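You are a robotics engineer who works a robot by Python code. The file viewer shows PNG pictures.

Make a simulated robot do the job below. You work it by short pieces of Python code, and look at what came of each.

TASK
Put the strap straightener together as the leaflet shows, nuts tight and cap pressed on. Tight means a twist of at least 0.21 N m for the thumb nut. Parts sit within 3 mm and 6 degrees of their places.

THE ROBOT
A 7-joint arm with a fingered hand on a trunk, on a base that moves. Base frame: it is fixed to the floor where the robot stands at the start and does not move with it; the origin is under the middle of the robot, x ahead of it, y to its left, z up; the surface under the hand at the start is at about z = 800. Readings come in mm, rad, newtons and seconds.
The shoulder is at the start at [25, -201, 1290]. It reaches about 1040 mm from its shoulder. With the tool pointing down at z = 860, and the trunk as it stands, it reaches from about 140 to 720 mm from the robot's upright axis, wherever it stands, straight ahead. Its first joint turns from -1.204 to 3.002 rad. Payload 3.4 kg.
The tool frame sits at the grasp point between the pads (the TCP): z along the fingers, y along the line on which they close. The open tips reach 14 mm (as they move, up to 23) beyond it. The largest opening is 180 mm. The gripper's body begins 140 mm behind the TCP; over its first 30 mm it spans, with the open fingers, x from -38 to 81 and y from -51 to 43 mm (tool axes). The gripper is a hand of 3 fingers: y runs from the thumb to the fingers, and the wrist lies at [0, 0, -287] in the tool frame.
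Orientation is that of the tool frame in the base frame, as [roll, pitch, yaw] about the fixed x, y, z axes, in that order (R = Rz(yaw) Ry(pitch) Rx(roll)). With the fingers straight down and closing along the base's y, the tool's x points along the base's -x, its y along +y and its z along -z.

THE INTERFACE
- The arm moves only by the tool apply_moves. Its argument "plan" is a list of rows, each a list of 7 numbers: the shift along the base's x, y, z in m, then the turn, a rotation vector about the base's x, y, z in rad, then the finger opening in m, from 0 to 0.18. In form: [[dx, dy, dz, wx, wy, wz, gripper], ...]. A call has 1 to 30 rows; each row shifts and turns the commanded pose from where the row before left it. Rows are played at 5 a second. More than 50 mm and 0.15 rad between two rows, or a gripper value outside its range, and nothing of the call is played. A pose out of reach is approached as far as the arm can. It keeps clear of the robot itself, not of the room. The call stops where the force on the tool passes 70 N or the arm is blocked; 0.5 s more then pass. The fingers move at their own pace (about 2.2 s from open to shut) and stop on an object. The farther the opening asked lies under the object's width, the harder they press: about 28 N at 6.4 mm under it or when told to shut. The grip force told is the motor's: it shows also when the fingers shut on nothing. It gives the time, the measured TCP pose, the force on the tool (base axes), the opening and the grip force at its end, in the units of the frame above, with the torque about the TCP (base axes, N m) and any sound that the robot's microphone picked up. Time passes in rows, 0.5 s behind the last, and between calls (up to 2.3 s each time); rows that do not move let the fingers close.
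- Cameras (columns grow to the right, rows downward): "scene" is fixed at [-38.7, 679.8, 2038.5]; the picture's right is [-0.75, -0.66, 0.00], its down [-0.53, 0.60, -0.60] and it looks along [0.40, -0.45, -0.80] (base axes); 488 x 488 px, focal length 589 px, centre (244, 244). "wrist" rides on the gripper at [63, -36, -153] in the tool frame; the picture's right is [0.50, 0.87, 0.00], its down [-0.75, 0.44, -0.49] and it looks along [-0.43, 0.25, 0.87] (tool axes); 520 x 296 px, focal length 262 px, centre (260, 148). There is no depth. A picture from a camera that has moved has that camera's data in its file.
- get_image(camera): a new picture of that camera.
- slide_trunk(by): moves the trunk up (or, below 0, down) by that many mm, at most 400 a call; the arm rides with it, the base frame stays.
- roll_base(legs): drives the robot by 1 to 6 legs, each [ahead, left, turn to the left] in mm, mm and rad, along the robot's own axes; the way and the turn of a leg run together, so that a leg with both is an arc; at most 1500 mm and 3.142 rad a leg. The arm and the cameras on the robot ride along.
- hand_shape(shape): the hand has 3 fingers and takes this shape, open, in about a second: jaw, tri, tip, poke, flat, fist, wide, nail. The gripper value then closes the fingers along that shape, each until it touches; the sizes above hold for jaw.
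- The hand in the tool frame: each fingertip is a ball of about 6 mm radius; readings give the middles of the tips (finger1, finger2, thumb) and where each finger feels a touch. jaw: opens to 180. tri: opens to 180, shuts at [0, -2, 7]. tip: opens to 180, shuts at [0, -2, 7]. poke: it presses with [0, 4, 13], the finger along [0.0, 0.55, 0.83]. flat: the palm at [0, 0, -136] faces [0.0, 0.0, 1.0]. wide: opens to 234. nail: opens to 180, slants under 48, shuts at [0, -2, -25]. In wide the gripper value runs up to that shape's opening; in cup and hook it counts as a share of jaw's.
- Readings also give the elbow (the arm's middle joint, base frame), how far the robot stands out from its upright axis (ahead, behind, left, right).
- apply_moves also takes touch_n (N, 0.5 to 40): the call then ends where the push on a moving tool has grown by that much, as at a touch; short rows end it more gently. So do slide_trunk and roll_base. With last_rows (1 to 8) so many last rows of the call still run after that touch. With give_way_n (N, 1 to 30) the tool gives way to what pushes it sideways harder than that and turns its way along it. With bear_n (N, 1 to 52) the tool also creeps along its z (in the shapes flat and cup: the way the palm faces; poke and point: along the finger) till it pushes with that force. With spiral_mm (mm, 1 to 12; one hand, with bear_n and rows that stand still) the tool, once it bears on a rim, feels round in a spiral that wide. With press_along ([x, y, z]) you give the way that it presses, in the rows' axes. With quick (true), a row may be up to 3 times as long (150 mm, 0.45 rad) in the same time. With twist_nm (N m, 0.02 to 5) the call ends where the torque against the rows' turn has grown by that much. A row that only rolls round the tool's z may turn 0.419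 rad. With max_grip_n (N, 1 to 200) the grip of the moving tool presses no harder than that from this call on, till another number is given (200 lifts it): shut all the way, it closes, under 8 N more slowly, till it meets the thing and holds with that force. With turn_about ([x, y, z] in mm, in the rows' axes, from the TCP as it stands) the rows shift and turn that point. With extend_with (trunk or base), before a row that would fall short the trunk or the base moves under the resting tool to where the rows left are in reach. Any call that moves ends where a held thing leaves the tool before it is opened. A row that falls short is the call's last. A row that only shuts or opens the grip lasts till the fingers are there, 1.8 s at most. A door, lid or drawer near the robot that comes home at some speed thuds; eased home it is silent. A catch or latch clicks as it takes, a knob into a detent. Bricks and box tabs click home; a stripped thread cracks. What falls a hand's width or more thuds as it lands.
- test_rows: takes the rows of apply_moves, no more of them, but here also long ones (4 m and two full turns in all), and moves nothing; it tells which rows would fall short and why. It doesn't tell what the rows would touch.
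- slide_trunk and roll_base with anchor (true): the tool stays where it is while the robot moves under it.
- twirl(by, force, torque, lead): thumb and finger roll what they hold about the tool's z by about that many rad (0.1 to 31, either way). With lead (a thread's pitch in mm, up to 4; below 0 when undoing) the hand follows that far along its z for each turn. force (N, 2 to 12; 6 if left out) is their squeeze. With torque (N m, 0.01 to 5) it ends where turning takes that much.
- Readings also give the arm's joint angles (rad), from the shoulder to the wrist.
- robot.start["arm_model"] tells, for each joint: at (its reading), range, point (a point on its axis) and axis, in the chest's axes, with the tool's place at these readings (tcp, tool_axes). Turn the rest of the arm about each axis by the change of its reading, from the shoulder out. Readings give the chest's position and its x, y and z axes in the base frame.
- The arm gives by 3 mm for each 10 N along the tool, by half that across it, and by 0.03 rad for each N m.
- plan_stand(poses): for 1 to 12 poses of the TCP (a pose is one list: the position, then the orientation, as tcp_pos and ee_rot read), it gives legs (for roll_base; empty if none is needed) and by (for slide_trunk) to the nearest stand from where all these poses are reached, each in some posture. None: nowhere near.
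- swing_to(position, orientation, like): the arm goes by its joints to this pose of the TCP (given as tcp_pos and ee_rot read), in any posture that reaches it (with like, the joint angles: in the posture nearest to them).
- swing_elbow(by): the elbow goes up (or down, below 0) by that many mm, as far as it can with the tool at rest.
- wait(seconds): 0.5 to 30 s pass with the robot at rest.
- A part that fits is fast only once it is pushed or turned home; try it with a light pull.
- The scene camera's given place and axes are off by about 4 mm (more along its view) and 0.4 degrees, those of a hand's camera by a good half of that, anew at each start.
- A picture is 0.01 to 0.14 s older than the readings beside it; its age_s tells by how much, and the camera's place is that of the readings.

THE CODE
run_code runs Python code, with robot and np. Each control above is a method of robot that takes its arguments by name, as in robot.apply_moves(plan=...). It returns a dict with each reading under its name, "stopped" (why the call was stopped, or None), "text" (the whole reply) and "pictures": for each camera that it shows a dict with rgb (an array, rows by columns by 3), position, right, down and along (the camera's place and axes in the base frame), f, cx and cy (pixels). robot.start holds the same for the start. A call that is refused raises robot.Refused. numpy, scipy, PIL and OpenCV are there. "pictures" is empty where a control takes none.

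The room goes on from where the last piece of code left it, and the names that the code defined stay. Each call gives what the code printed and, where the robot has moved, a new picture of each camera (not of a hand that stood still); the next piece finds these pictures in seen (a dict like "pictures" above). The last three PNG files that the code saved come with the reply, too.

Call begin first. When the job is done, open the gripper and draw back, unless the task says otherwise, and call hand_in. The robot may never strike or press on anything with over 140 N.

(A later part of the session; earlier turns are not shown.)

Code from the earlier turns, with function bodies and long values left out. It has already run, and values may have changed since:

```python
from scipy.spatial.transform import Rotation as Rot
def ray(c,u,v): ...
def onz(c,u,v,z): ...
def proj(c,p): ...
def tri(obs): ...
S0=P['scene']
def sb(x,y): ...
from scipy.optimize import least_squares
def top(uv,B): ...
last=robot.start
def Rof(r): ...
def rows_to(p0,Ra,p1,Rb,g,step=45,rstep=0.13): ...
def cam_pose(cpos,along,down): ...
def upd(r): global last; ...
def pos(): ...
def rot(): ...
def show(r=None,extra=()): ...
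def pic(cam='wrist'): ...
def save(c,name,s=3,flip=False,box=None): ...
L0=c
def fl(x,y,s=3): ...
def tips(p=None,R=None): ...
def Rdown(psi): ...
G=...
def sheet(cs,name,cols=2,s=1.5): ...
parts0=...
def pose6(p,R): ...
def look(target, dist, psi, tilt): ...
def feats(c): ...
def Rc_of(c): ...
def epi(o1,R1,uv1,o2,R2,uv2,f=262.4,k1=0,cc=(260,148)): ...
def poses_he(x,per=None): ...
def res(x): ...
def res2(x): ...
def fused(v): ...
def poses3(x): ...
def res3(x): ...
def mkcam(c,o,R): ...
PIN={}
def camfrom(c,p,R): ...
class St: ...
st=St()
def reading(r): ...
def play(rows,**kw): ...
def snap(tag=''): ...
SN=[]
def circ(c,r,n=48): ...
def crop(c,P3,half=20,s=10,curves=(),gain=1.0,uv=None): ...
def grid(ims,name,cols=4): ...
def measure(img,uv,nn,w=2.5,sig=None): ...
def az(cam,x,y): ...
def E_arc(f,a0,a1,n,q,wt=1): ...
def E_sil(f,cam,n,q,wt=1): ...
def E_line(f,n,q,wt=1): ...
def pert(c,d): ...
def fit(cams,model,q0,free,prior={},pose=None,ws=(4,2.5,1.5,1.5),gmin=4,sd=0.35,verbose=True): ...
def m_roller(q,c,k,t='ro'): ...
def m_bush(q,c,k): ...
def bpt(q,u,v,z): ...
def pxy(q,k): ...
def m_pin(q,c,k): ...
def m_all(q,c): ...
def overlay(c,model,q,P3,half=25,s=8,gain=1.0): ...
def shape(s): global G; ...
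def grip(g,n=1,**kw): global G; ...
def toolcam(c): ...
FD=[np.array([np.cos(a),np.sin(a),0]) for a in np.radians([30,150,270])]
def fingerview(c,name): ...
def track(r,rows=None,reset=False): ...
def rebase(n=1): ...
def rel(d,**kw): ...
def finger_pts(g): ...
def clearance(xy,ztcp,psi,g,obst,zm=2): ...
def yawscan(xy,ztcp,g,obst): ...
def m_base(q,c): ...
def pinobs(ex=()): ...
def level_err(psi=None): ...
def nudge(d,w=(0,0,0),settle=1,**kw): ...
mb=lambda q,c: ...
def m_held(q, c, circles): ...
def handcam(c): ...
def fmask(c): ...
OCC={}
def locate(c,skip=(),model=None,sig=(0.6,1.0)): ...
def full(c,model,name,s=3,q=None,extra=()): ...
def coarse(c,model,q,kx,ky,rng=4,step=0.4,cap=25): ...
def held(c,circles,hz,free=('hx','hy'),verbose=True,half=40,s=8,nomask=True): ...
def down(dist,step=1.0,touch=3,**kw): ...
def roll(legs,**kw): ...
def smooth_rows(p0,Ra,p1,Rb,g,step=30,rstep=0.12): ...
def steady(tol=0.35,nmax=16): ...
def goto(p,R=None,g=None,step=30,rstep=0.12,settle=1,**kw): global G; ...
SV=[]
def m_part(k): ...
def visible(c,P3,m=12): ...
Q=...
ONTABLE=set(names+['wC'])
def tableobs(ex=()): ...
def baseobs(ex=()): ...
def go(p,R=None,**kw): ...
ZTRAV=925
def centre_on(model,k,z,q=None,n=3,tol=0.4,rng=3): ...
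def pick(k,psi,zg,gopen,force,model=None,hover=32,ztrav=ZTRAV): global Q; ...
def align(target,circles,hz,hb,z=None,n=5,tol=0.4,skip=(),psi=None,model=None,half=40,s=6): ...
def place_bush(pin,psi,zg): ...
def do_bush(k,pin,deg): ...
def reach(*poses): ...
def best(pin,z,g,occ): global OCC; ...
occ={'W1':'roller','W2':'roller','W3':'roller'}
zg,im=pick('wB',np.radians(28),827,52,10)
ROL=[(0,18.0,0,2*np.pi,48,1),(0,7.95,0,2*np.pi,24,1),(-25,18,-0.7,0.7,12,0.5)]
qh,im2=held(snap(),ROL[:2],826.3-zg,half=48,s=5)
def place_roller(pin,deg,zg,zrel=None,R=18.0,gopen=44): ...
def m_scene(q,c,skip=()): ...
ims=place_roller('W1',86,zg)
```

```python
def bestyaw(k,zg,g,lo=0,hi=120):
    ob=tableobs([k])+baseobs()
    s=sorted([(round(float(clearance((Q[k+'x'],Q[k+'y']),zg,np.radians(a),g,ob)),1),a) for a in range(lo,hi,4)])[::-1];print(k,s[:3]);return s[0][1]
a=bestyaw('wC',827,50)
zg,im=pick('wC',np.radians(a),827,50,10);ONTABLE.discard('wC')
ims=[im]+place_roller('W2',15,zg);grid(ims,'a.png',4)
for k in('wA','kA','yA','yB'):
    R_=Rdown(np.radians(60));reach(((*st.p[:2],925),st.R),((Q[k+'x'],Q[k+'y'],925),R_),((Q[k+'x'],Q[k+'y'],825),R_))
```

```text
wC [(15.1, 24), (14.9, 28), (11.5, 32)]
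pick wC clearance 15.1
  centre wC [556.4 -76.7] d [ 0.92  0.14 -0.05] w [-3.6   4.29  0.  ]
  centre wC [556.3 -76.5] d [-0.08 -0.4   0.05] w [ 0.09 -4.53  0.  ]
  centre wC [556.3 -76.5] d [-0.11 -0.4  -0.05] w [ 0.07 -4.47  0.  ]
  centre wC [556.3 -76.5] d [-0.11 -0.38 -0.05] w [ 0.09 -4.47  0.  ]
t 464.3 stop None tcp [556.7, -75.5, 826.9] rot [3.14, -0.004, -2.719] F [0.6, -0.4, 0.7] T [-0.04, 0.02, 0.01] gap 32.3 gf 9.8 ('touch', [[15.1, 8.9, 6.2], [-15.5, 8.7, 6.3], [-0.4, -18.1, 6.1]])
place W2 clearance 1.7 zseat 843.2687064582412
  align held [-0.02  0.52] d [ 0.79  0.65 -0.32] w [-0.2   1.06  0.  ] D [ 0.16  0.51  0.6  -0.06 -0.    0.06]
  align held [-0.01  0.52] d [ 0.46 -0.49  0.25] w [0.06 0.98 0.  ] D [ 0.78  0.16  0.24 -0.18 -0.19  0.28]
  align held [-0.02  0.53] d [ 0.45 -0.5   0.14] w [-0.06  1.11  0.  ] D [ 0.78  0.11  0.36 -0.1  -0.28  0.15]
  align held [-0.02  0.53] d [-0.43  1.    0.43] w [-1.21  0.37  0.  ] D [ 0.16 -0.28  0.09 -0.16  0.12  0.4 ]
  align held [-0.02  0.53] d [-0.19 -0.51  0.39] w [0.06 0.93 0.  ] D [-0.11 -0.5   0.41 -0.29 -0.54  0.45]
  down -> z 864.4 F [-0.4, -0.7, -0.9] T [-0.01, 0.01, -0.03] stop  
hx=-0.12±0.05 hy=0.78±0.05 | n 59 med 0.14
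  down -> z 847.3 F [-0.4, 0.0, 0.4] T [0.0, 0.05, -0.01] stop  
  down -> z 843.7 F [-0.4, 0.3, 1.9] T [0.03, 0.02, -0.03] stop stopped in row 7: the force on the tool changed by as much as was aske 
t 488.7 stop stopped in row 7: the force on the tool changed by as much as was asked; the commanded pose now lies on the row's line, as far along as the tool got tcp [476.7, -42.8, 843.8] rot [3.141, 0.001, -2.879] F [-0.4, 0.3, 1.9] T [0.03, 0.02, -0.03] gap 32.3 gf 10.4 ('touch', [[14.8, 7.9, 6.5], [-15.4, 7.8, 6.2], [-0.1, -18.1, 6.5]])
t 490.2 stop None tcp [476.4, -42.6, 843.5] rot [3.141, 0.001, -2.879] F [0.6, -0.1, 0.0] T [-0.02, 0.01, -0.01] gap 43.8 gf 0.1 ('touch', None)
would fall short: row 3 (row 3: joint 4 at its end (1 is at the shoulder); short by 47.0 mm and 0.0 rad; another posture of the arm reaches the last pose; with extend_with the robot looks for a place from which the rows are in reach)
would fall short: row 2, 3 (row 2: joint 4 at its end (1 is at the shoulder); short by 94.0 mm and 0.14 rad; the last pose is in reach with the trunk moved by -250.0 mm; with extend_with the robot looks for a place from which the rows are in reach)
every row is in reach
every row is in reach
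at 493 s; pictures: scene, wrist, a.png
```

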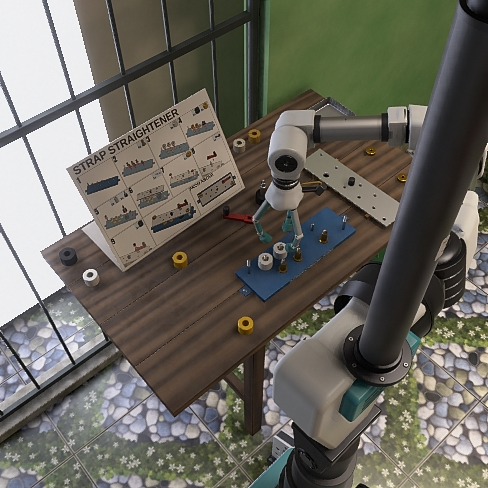

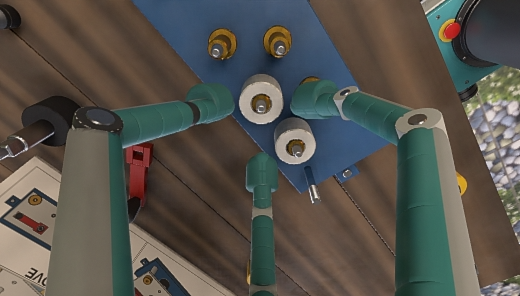

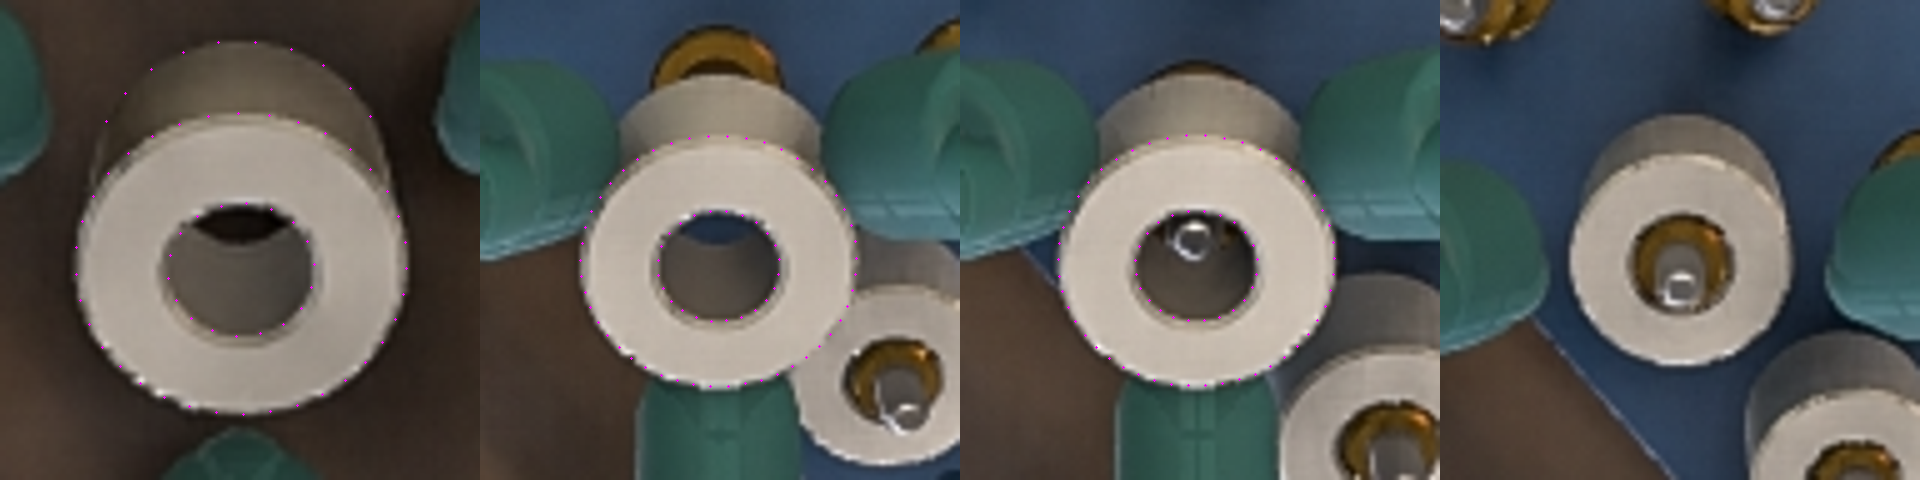

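```python
go((440,-80,980),Rdown(np.radians(45)))
roll([[0,181,0]]);steady()
roll([[112,0,0]],touch_n=10);print(steady());rebase();show(extra=['robot x, y, heading','joint angles','elbow'])
for k in('wA','kA','yA','yB'):
    R_=Rdown(np.radians(45));reach(((*st.p[:2],925),st.R),((Q[k+'x'],Q[k+'y'],925),R_),((Q[k+'x'],Q[k+'y'],825),R_))
for k in('W3','K','Y1'):
    R_=Rdown(np.radians(20));reach(((*st.p[:2],925),st.R),((*pxy(Q,k),925),R_),((*pxy(Q,k),840),R_))
```

```text
base [101.7, 490.2, -0.096] None tcp [455.6, 93.8, 975.4] stands [477.0, 277.0, 257.0, 662.0]
base [210.0, 479.7, -0.106] None tcp [569.9, 86.3, 977.7] stands [478.0, 278.0, 258.0, 656.0]
0
t 504.8 stop None tcp [569.6, 86.4, 977.8] rot [3.14, -0.002, -2.353] F [-0.2, 0.1, 0.1] T [-0.05, -0.02, 0.0] gap 44.4 gf 0.1 ('robot x, y, heading', [210.0, 479.7, -0.106]) ('joint angles', [1.37, 1.405, -1.381, 2.009, -1.616, 1.566, 1.281]) ('elbow', [273.8, -106.3, 1270.7])
every row is in reach
every row is in reach
every row is in reach
every row is in reach
every row is in reach
every row is in reach
every row is in reach
at 505 s; pictures: scene, wrist
```

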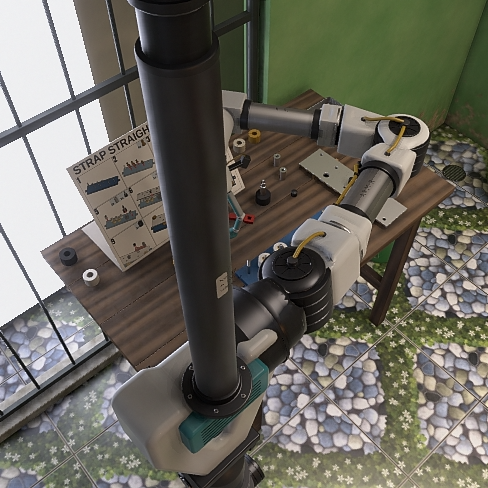

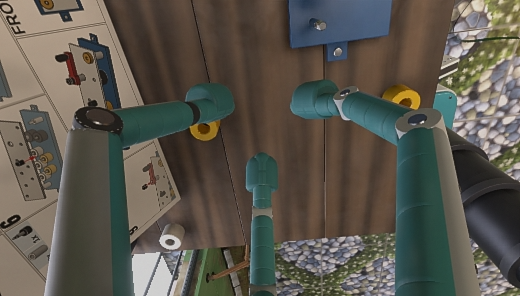

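```python
for uv in [(20,405),(60,378),(105,345)]: print('fence foot',onz(S0,*uv,60))
print('leaflet back',onz(S0,*sb(157,445),801),onz(S0,*sb(280,573),801))
R1=Rdown(np.radians(174))
assert reach(((600,250,970),Rdown(np.radians(110))),((640,350,960),R1),((790,345,940),R1),((790,319,825),R1),((884,316,825),R1))
go((600,250,970),Rdown(np.radians(110)),g=48);go((640,350,960),R1);go((790,350,940),R1,step=20)
show(extra=['joint angles','elbow']);c=snap()
crop(pic('scene'),np.array([800,300,1000.]),100,6).save('a.png');save(c,'b.png',3)
```

```text
fence foot [1066.88  600.16   60.  ]
fence foot [1042.18  445.15   60.  ]
fence foot [1020.86  252.36   60.  ]
leaflet back [934.91 223.44 801.  ] [748.22 244.25 801.  ]
every row is in reach
t 518.6 stop None tcp [790.5, 349.3, 940.0] rot [-3.141, 0.005, -0.104] F [-0.3, 0.8, -0.6] T [0.03, 0.0, 0.0] gap 48.3 gf 0.1 ('joint angles', [1.428, 0.49, -1.464, 1.344, -1.717, 1.573, -0.723]) ('elbow', [549.8, 88.3, 1235.4])
at 519 s; pictures: scene, wrist, a.png, b.png
```

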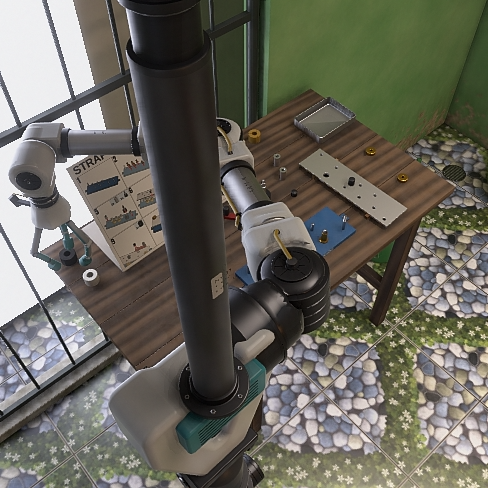

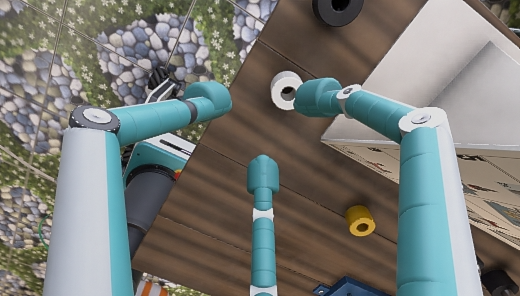

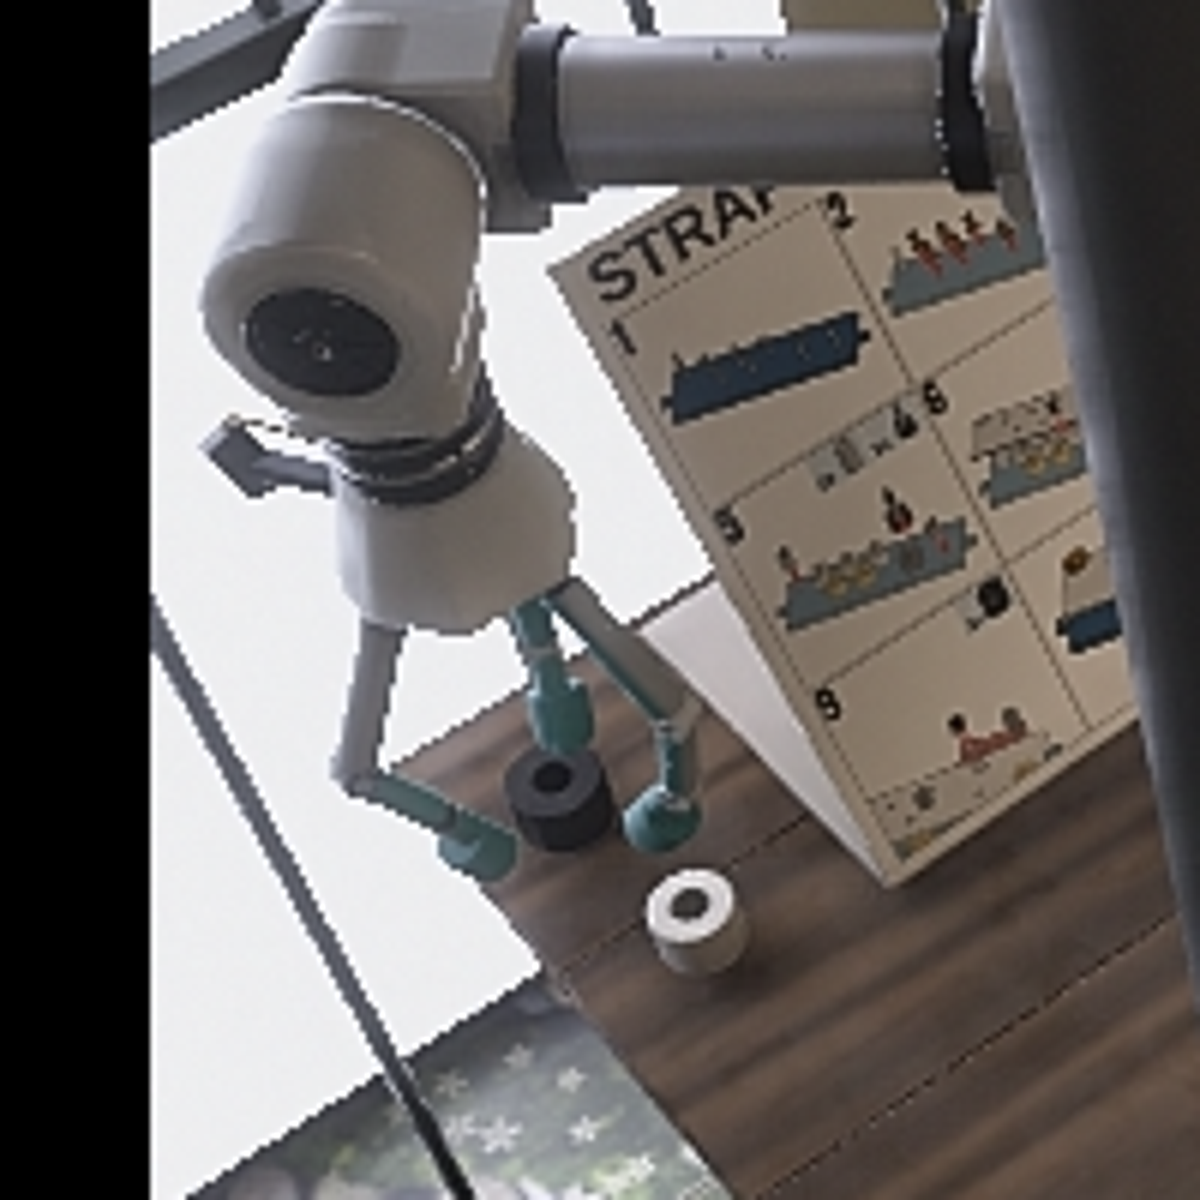

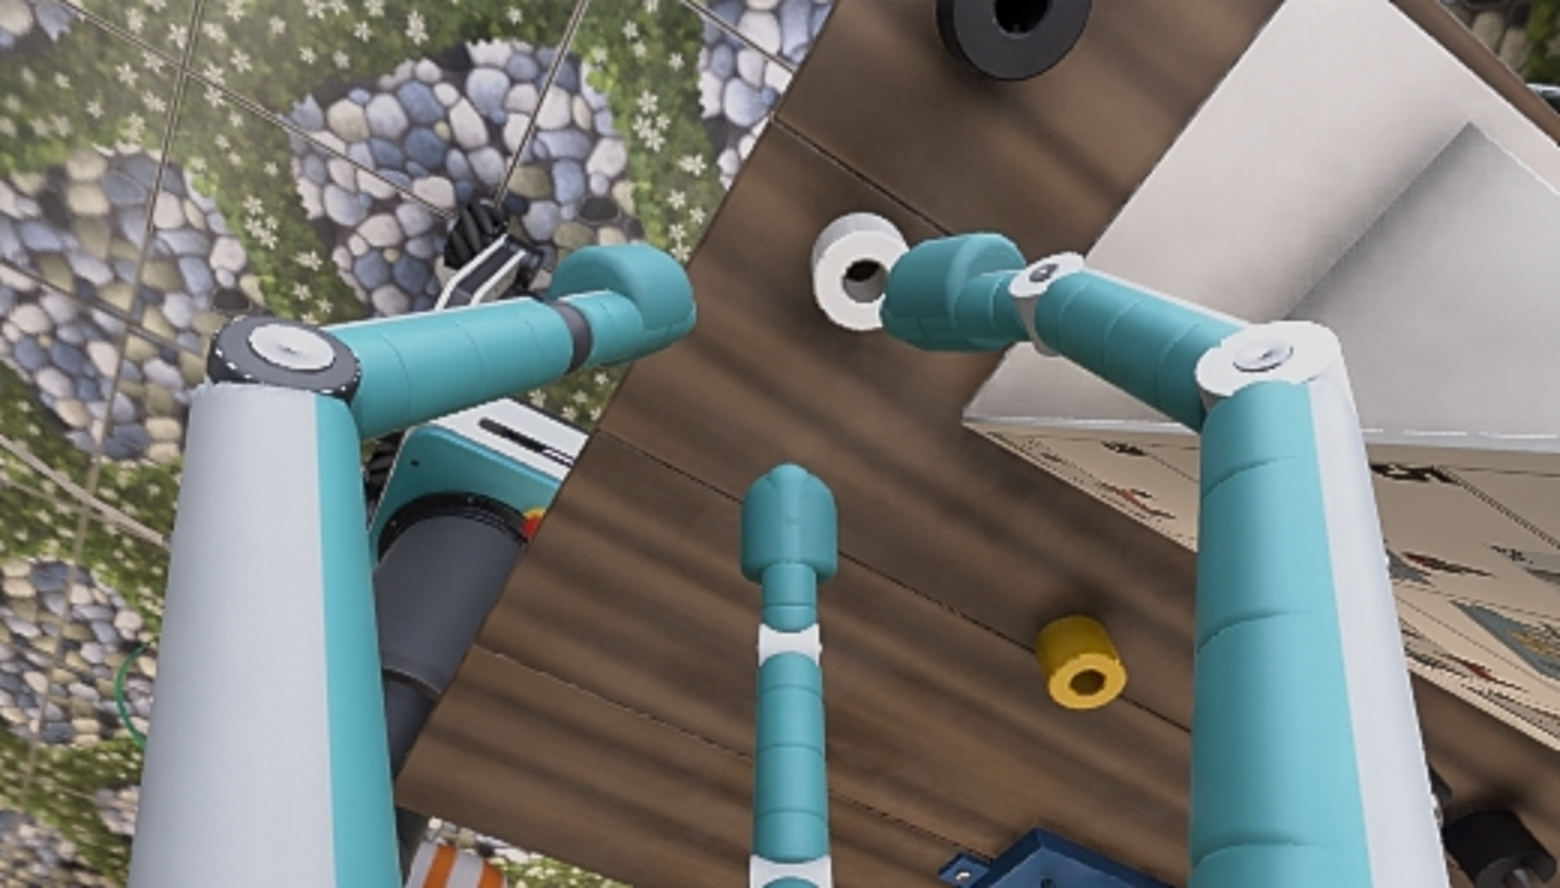

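```python
AM=robot.start['arm_model']
def fk(r=None,ja=None):
    r=r or last;ja=np.array(r['joint angles'] if ja is None else ja)
    C=np.array(r['chest axes']).T;o=np.array(r['chest position'])
    R=np.eye(3);t=np.zeros(3);pts=[];axs=[]
    for i in range(7):
        p=R@np.array(AM['point'][i])+t;a=R@np.array(AM['axis'][i]);pts.append(p);axs.append(a)
        dR=Rot.from_rotvec(a*(ja[i]-AM['at'][i])).as_matrix();R=dR@R;t=dR@(t-p)+p
    tcp=R@np.array(AM['tcp'])+t
    return np.array(pts)@C.T+o,np.array(axs)@C.T,C@tcp+o
pts,axs,tcp=fk();print(pts,axs,tcp,pos())
# calibrate the scene camera on known points
K3=[(Q[k+'x'],Q[k+'y'],z) for k,z in [('bA',832),('bB',832),('bC',832),('bD',832),('bE',832),('bF',832),('wA',826),('wB',826),('wC',826),('yB',826),('kA',826)]]+[(*pxy(Q,'S1'),868),(*pxy(Q,'S2'),868)]
K2=[sb(*parts0[k][0]) for k in ['bA','bB','bC','bD','bE','bF','wA','wB','wC','yB','kA']]+[sb(655,543),sb(943,410)]
def scam(x,c=S0):
    R=Rot.from_rotvec(x[3:]/1000).as_matrix()@Rc_of(S0);return mkcam(c,S0['position']+x[:3],R)
s=least_squares(lambda x:np.r_[((proj(scam(x),np.array(K3))-np.array(K2))/0.4).ravel(),x[:3]/5,x[3:]/7],np.zeros(6));SX=s.x;print(SX,np.abs(s.fun[:-6]).max()*0.4)
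def spic(): return scam(SX,pic('scene'))
S0c=scam(SX)
TLc,er=tri([(S0c,*sb(110,265)),(camfrom(L0,*fused(dict(L0,tcp=np.array([643.8,56.6,1058.7]),R=Rot.from_euler('xyz',[2.862,0.449,2.442]).as_matrix()))),*fl(333,204))]);print('leaflet corner',TLc,er)
def ring(c,a,r,n=40):
    a=a/np.linalg.norm(a);u=np.cross(a,[0,0,1.]);u/=np.linalg.norm(u);v=np.cross(a,u);t=np.linspace(0,2*np.pi,n)
    return c+r*(np.outer(np.cos(t),u)+np.outer(np.sin(t),v))
sc=spic();w6=pts[5];a6=axs[5];a5=axs[4]
cur=[ring(w6+a6*55,a6,25),ring(w6-a6*35,a6,48),ring(w6-a6*100,a6,48),ring(w6-a6*66-a5*75,a5,40),TLc[None],np.array([w6-a6*66-a5*s_ for s_ in range(0,250,10)])]
crop(sc,w6+[30,-40,-40],70,9,cur).save('a.png')
```

```text
[[ 227.52  352.75 1288.54]
 [ 219.98  278.23 1288.72]
 [ 314.42  213.95 1272.53]
 [ 553.06   90.38 1235.42]
 [ 658.18  144.08 1230.32]
 [ 790.75  356.6  1229.05]
 [ 790.6   356.24 1174.04]] [[-0.1  -0.99  0.  ]
 [-0.16  0.01 -0.99]
 [ 0.82 -0.56 -0.14]
 [ 0.1  -0.1   0.99]
 [ 0.74  0.68 -0.  ]
 [-0.68  0.74 -0.  ]
 [-0.   -0.01 -1.  ]] [789.83 354.79 941.8 ] [790.5 349.3 940. ]
[-2.37  3.6   9.45  3.95  0.31  0.69] 1.0829758057388972
leaflet corner [ 896.69  235.48 1064.68] [0.15464369352517496, 0.2550465168905805]
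at 519 s; pictures: a.png
```

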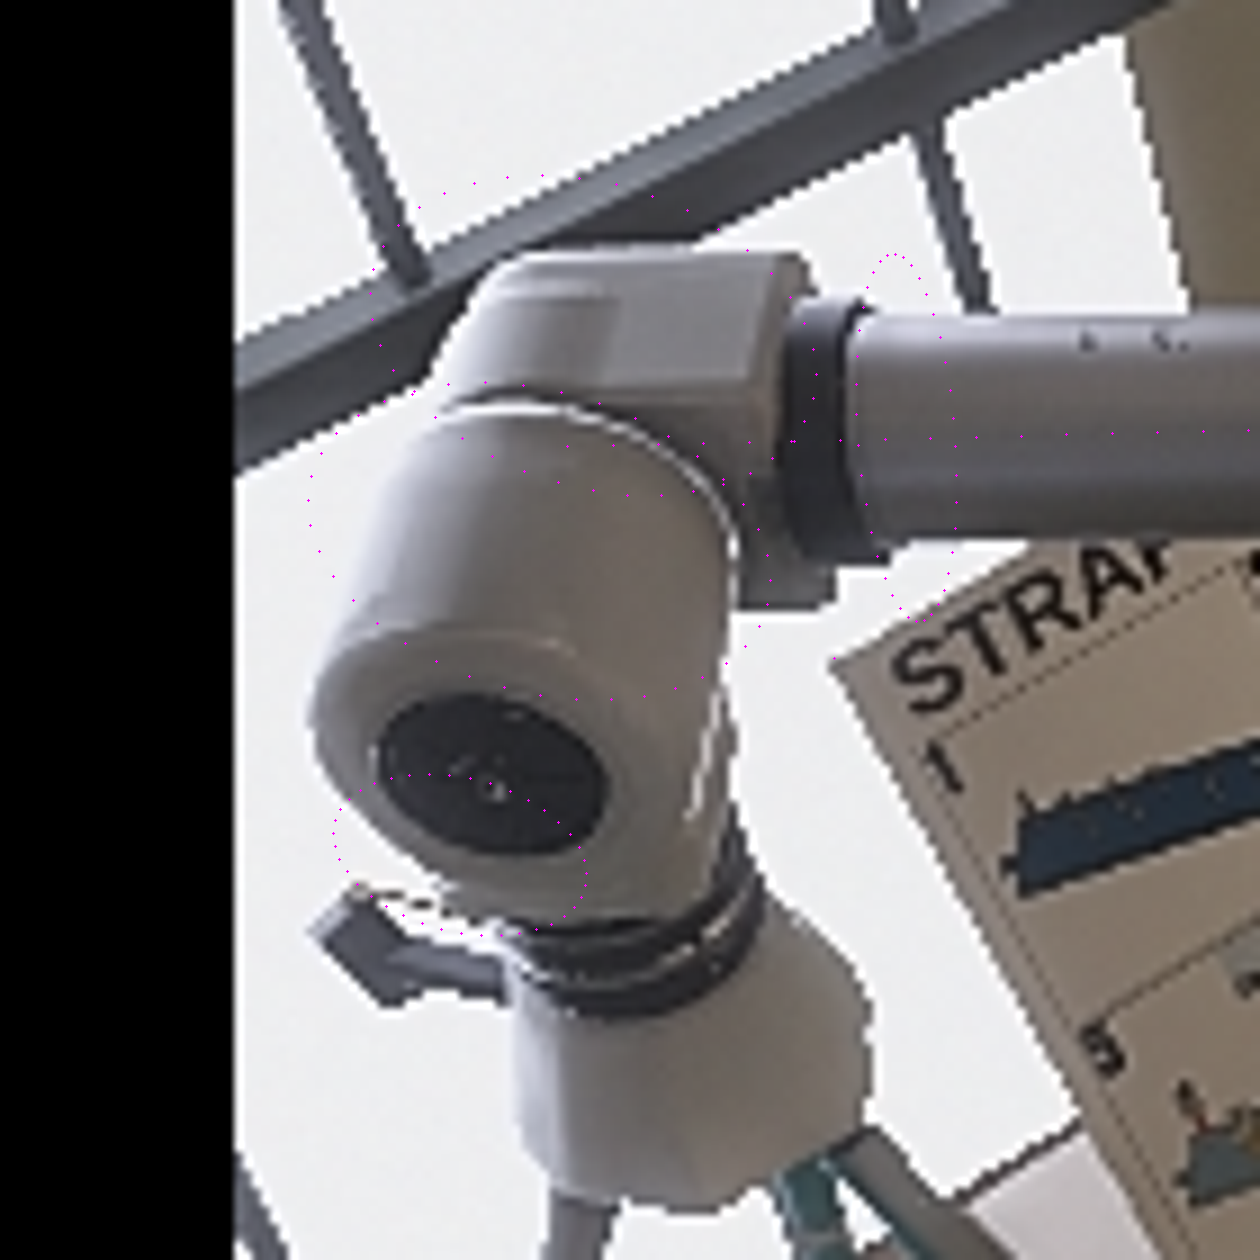

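```python
BLc=onz(S0c,*sb(280,573),801);BKc=onz(S0c,*sb(157,445),801);eL=np.array([-0.11,-0.994,0])
LE=np.vstack([np.linspace(BLc,TLc,40),np.linspace(BKc,TLc,40),np.linspace(TLc,TLc+eL*415,60)]);print(BLc,BKc)
def segd(P_,a,b):
    t=np.clip(((P_-a)@(b-a))/((b-a)@(b-a)),0,1);return np.linalg.norm(P_-(a+t[:,None]*(b-a)),axis=1).min()
def leafclear(dp=(0,0,0)):
    pts,axs,tcp=fk();off=st.rp-tcp+np.array(dp);w6=pts[5]+off;a6=axs[5];a5=axs[4];br=w6-a6*66;p=st.rp+np.array(dp)
    out=dict(fore=segd(LE,br,br-a5*330)-40,wrist=segd(LE,w6+a6*10,br)-40,hand=segd(LE,w6,p-st.rR[:,2]*140)-52)
    out['knuckle']=min(segd(LE,p+st.rR@(fd*(G/2+60)+[0,0,-48]),p+st.rR@(fd*35+[0,0,-140]))-10 for fd in FD)
    return {k:round(float(v)) for k,v in out.items()}
go((Q['wAx'],Q['wAy'],925),R1,step=15);print(leafclear(),leafclear((0,0,-98)))
assert min(leafclear((0,0,-98)).values())>10
zg,im=pick('wA',np.radians(174),827,48,10);ONTABLE.discard('wA')
c=snap();im.save('a.png')
Q,_,_=fit([c,SN[-3],SV[1]],m_part('kA'),Q,['kAx','kAy','koR'],pose=(0.45,0.9),ws=(2.5,1.5))
go((760,345,940),step=20);go((620,320,950),Rdown(np.radians(140)));go((500,50,950),Rdown(np.radians(40)))
```

```text
[750.54 250.64 801.  ] [938.26 229.89 801.  ]
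{'fore': 125, 'wrist': 125, 'hand': 71, 'knuckle': 20} {'fore': 48, 'wrist': 48, 'hand': 37, 'knuckle': 34}
pick wA clearance 30.5
  centre wA [789.6 319.2] d [0.26 0.47 0.26] w [-0.65 -4.42 -0.  ]
  centre wA [790.5 318.8] d [-1.09 -0.2  -0.94] w [ 0.08 -4.17  0.  ]
  centre wA [790.  319.7] d [ 0.23 -0.    0.63] w [ 0.12 -3.55  0.  ]
t 530.6 stop None tcp [790.0, 320.0, 825.5] rot [-3.141, 0.005, -0.104] F [0.8, -0.6, -0.6] T [0.0, -0.04, 0.01] gap 32.6 gf 6.5 ('touch', [[14.7, 8.9, 7.3], [-16.0, 9.2, 6.5], [0.9, -18.8, 7.7]])
kAx=884.67±0.34 kAy=314.63±0.30 koR=20.22±0.13 | n 90 med 0.27
at 547 s; pictures: scene, wrist, a.png
```

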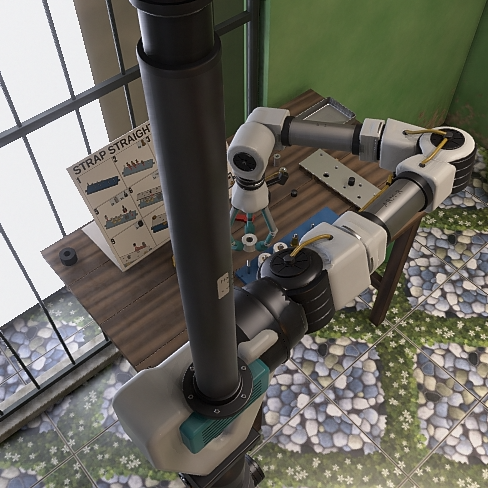

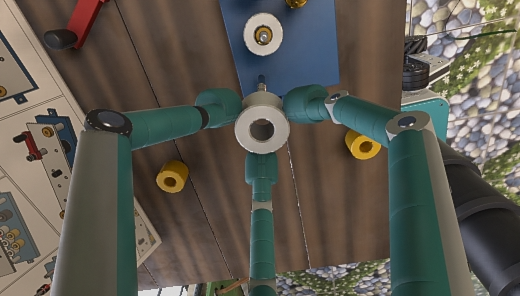

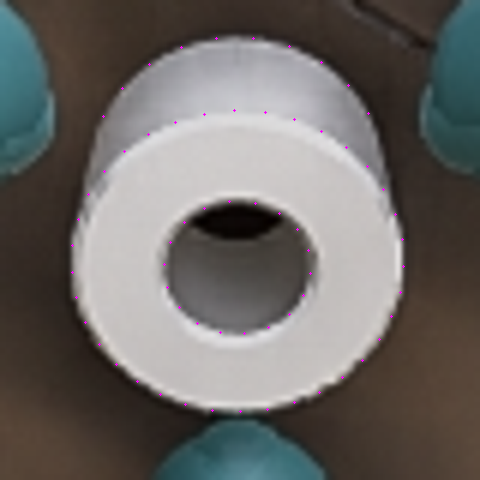

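```python
c=snap()
q=coarse(c,m_part('yA'),Q,'yAx','yAy',rng=8,step=0.6);Q,_,_=fit([c],m_part('yA'),q,['yAx','yAy'],ws=(2,1.5))
ims=place_roller('W3',14,zg);grid(ims+[overlay(c,m_part('yA'),Q,np.array([Q['yAx'],Q['yAy'],815]),24,10)],'a.png',4)
```

```text
yAx=660.20±0.11 yAy=135.74±0.11 | n 64 med 0.19
place W3 clearance 2.2 zseat 842.5698202369646
  align held [0.34 0.4 ] d [-0.68  1.02  0.56] w [-1.59  2.67  0.  ] D [-0.2  -0.61  0.34 -0.48 -0.01  0.88]
  align held [-0.02  0.61] d [-0.53  0.85  0.1 ] w [-1.4   3.11  0.  ] D [-0.24 -1.01  0.18 -0.69 -0.1   0.78]
  align held [0.31 0.5 ] d [ 0.15 -0.2   0.26] w [-1.62  3.21  0.  ] D [ 0.8  -0.95  0.89 -0.34 -0.32  0.52]
  down -> z 863.4 F [-0.5, 0.9, 0.0] T [0.0, -0.01, 0.01] stop  
hx=-0.18±0.05 hy=0.11±0.05 | n 55 med 0.16
  down -> z 846.7 F [-0.2, 0.5, -1.2] T [0.01, 0.03, 0.0] stop  
  down -> z 845.0 F [0.1, 0.3, 0.6] T [0.0, 0.0, -0.02] stop stopped in row 7: the force on the tool changed by as much as was aske 
t 564.8 stop stopped in row 7: the force on the tool changed by as much as was asked; the commanded pose now lies on the row's line, as far along as the tool got tcp [469.7, -96.4, 845.8] rot [3.14, 0.003, -2.891] F [0.1, 0.3, 0.6] T [0.0, 0.0, -0.02] gap 33.5 gf 9.4 ('touch', [[14.6, 9.4, 6.3], [-15.9, 7.7, 6.5], [0.9, -18.4, 7.5]])
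t 566.2 stop None tcp [469.9, -94.9, 843.0] rot [3.14, 0.003, -2.891] F [0.1, 0.3, 1.7] T [-0.03, 0.06, 0.03] gap 44.3 gf 0.1 ('touch', None)
at 569 s; pictures: scene, wrist, a.png
```

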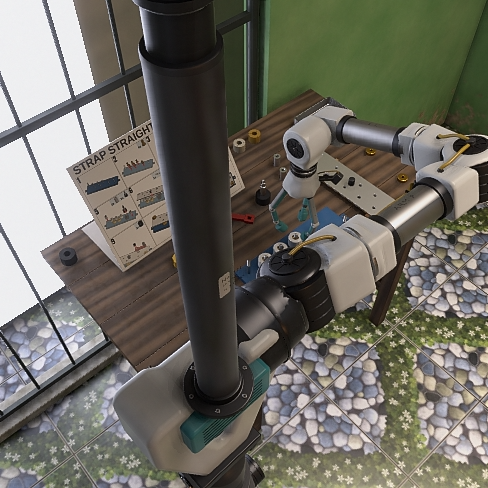

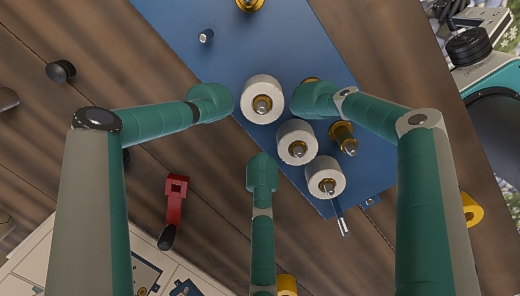

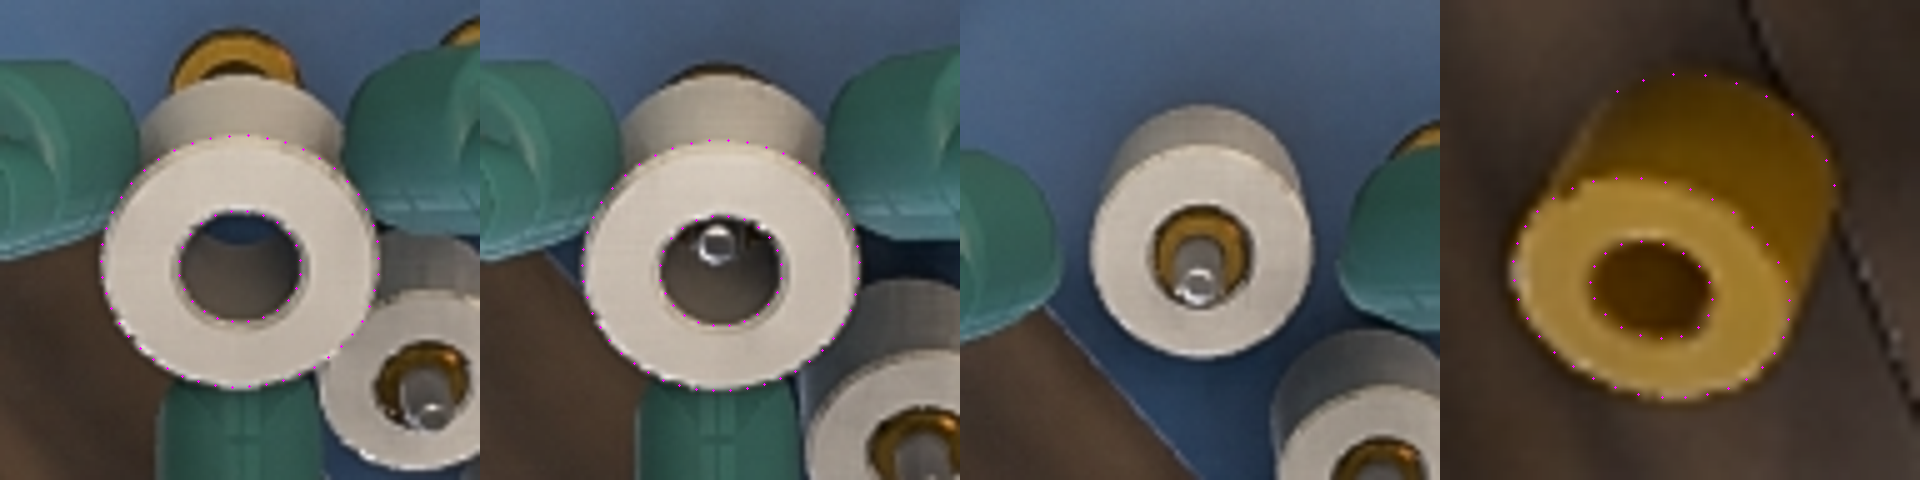

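```python
go(np.r_[st.p[:2],950]);go((500,50,950),Rdown(np.radians(60)),g=52);go((620,320,960),Rdown(np.radians(140)));go((780,350,950),R1)
go((880,340,945),R1,step=15);print(leafclear())
go((Q['kAx'],Q['kAy'],925),R1,step=10);print(leafclear(),leafclear((0,0,-98)));show(extra=['joint angles','elbow'])
go((Q['kAx'],Q['kAy'],870),R1,step=10);print(leafclear(),leafclear((0,0,-43)));show(extra=['joint angles','elbow'])
crop(spic(),np.array([880,280,1000.]),80,7).save('a.png')
```

```text
{'fore': 131, 'wrist': 136, 'hand': 56, 'knuckle': 60}
{'fore': 108, 'wrist': 110, 'hand': 29, 'knuckle': 43} {'fore': 11, 'wrist': 17, 'hand': 28, 'knuckle': 28}
t 589.6 stop None tcp [885.5, 316.5, 924.6] rot [-3.139, 0.005, -0.107] F [0.5, 1.5, 0.3] T [0.01, 0.0, 0.02] gap 53.2 gf 0.2 ('joint angles', [1.41, 0.34, -1.372, 0.89, -1.791, 1.574, -1.035]) ('elbow', [574.4, 137.5, 1222.6])
{'fore': 55, 'wrist': 56, 'hand': 27, 'knuckle': 27} {'fore': 13, 'wrist': 16, 'hand': 27, 'knuckle': 27}
t 592.7 stop None tcp [885.3, 316.4, 870.3] rot [-3.139, 0.005, -0.105] F [-0.2, -0.9, 0.6] T [-0.02, 0.0, 0.01] gap 53.2 gf 0.1 ('joint angles', [1.344, 0.319, -1.391, 0.836, -1.812, 1.492, -1.061]) ('elbow', [574.0, 147.7, 1194.6])
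at 593 s; pictures: scene, wrist, a.png
```

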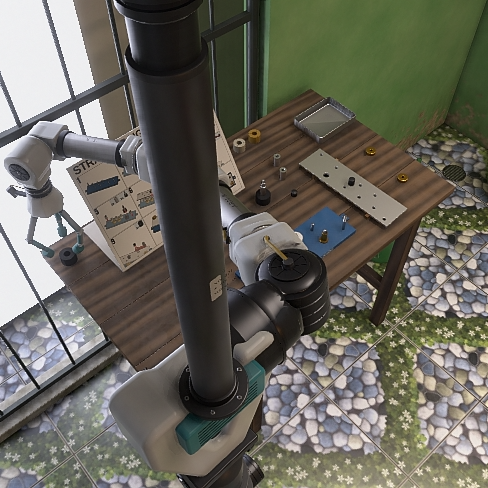

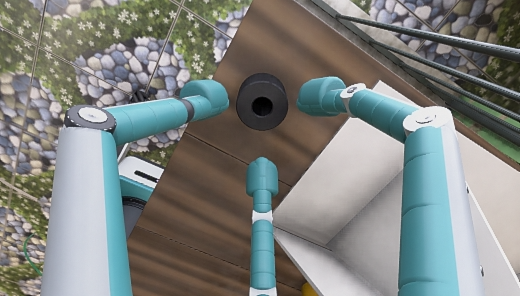

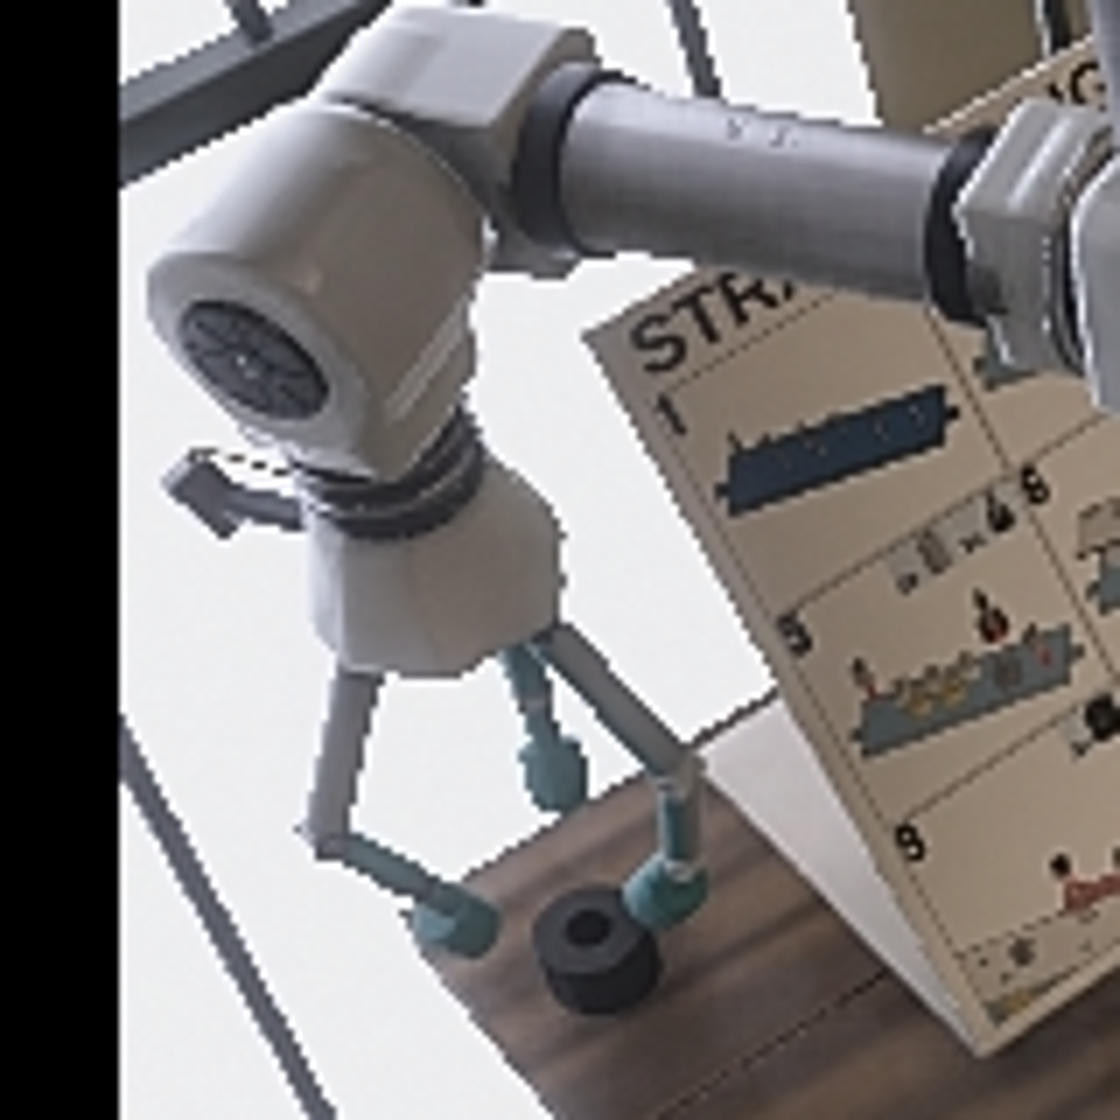

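```python
zg,im=pick('kA',np.radians(174),828,52,10,ztrav=870,hover=30);ONTABLE.discard('kA');print(leafclear())
go(np.r_[st.p[:2],930],step=12);go((875,340,945),step=15);go((780,350,950),step=20);go((620,320,950),Rdown(np.radians(140)));go((500,50,950),Rdown(np.radians(60)))
qh,im2=held(snap(),[(0,20.1,0,2*np.pi,48,1),(0,7.95,0,2*np.pi,24,1)],826.3-zg,half=48,s=5);grid([im,im2],'a.png',2)
```

```text
pick kA clearance 99
  centre kA [884.8 315.4] d [-1.2  -0.82  0.08] w [-1.82 -4.25 -0.  ]
  centre kA [885.3 315.1] d [ 1.48  0.6  -0.65] w [-1.66 -5.23 -0.  ]
  centre kA [885.3 315.6] d [0.24 0.11 1.44] w [-2.14 -5.65 -0.  ]
  centre kA [885.5 315. ] d [ 0.04 -0.24 -0.96] w [4.01 0.11 0.  ]
t 603.1 stop None tcp [885.7, 315.7, 829.2] rot [3.137, -0.001, -0.105] F [-0.5, -0.8, -1.1] T [0.01, 0.02, 0.01] gap 38.6 gf 7.3 ('touch', [[18.0, 9.8, 7.6], [-17.5, 9.9, 7.3], [-0.2, -20.8, 5.4]])
{'fore': 55, 'wrist': 56, 'hand': 27, 'knuckle': 39}
hx=-0.27±0.06 hy=0.31±0.06 | n 59 med 0.36
at 624 s; pictures: scene, wrist, a.png
```

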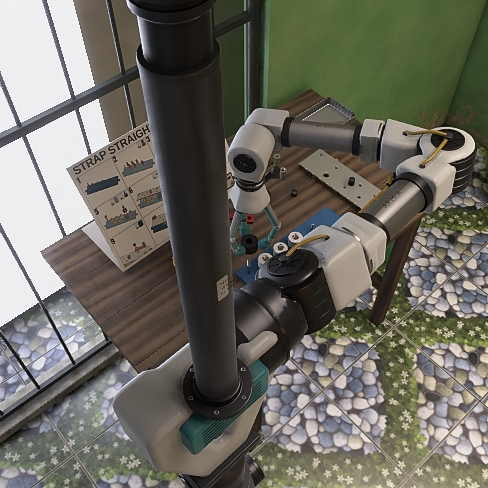

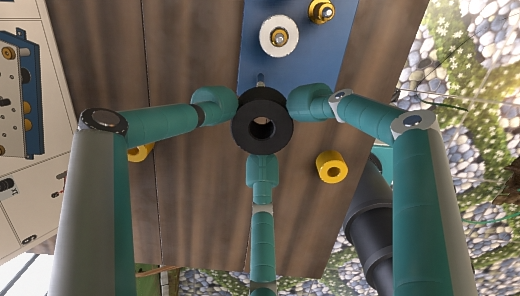

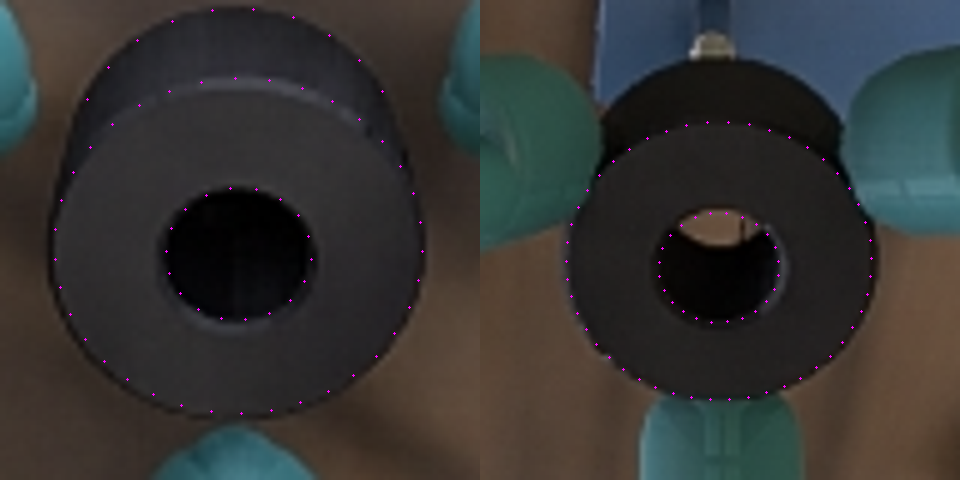

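```python
ims=place_roller('K',43,zg,R=20.8,gopen=50);grid(ims,'a.png',3)
```

```text
place K clearance 9.5 zseat 845.0593149980964
  align held [-1.03 -0.33] d [-0.05 -1.05 -0.78] w [-3.11  3.1   0.  ] D [-0.14 -1.07  0.08 -0.24  0.28 -1.42]
  align held [-0.74 -0.24] d [-0.55  0.65 -1.33] w [-3.19  3.06  0.  ] D [-0.38 -0.95  0.63 -0.19  0.51 -0.31]
  align held [-0.39 -0.14] d [ 0.45 -0.63  0.93] w [-3.51  3.98  0.  ] D [ 0.41 -1.09  0.79 -0.47  0.27 -1.49]
  align held [-0.53 -0.19] d [ 0.4  -0.36  0.64] w [-3.53  4.25  0.  ] D [ 0.33 -1.48  1.09 -0.45  0.   -0.61]
  align held [-1.06 -0.64] d [-0.07  0.06 -0.49] w [-3.36  3.02  0.  ] D [-0.22 -0.47  1.06  0.29  0.14 -3.02]
  down -> z 866.5 F [-0.3, -0.7, 0.4] T [0.0, 0.0, 0.01] stop  
hx=-0.53±0.08 hy=0.20±0.07 | n 56 med 0.47
  down -> z 846.7 F [0.0, -0.9, -1.1] T [-0.02, -0.04, -0.01] stop  
  down -> z 846.9 F [0.3, 0.8, -0.2] T [-0.01, -0.01, 0.0] stop stopped in row 4: the force on the tool changed by as much as was aske 
t 643.9 stop stopped in row 4: the force on the tool changed by as much as was asked; the commanded pose now lies on the row's line, as far along as the tool got tcp [420.1, -156.7, 846.9] rot [-3.142, 0.004, -2.391] F [0.3, 0.8, -0.2] T [-0.01, -0.01, 0.0] gap 39.0 gf 8.2 ('touch', [[17.1, 11.7, 7.0], [-16.8, 10.5, 6.6], [0.5, -19.5, 6.2]])
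t 645.2 stop None tcp [421.0, -155.3, 846.3] rot [-3.142, 0.005, -2.391] F [0.4, -0.1, -0.6] T [0.02, 0.0, 0.03] gap 49.8 gf 0.1 ('touch', None)
at 648 s; pictures: scene, wrist, a.png
```

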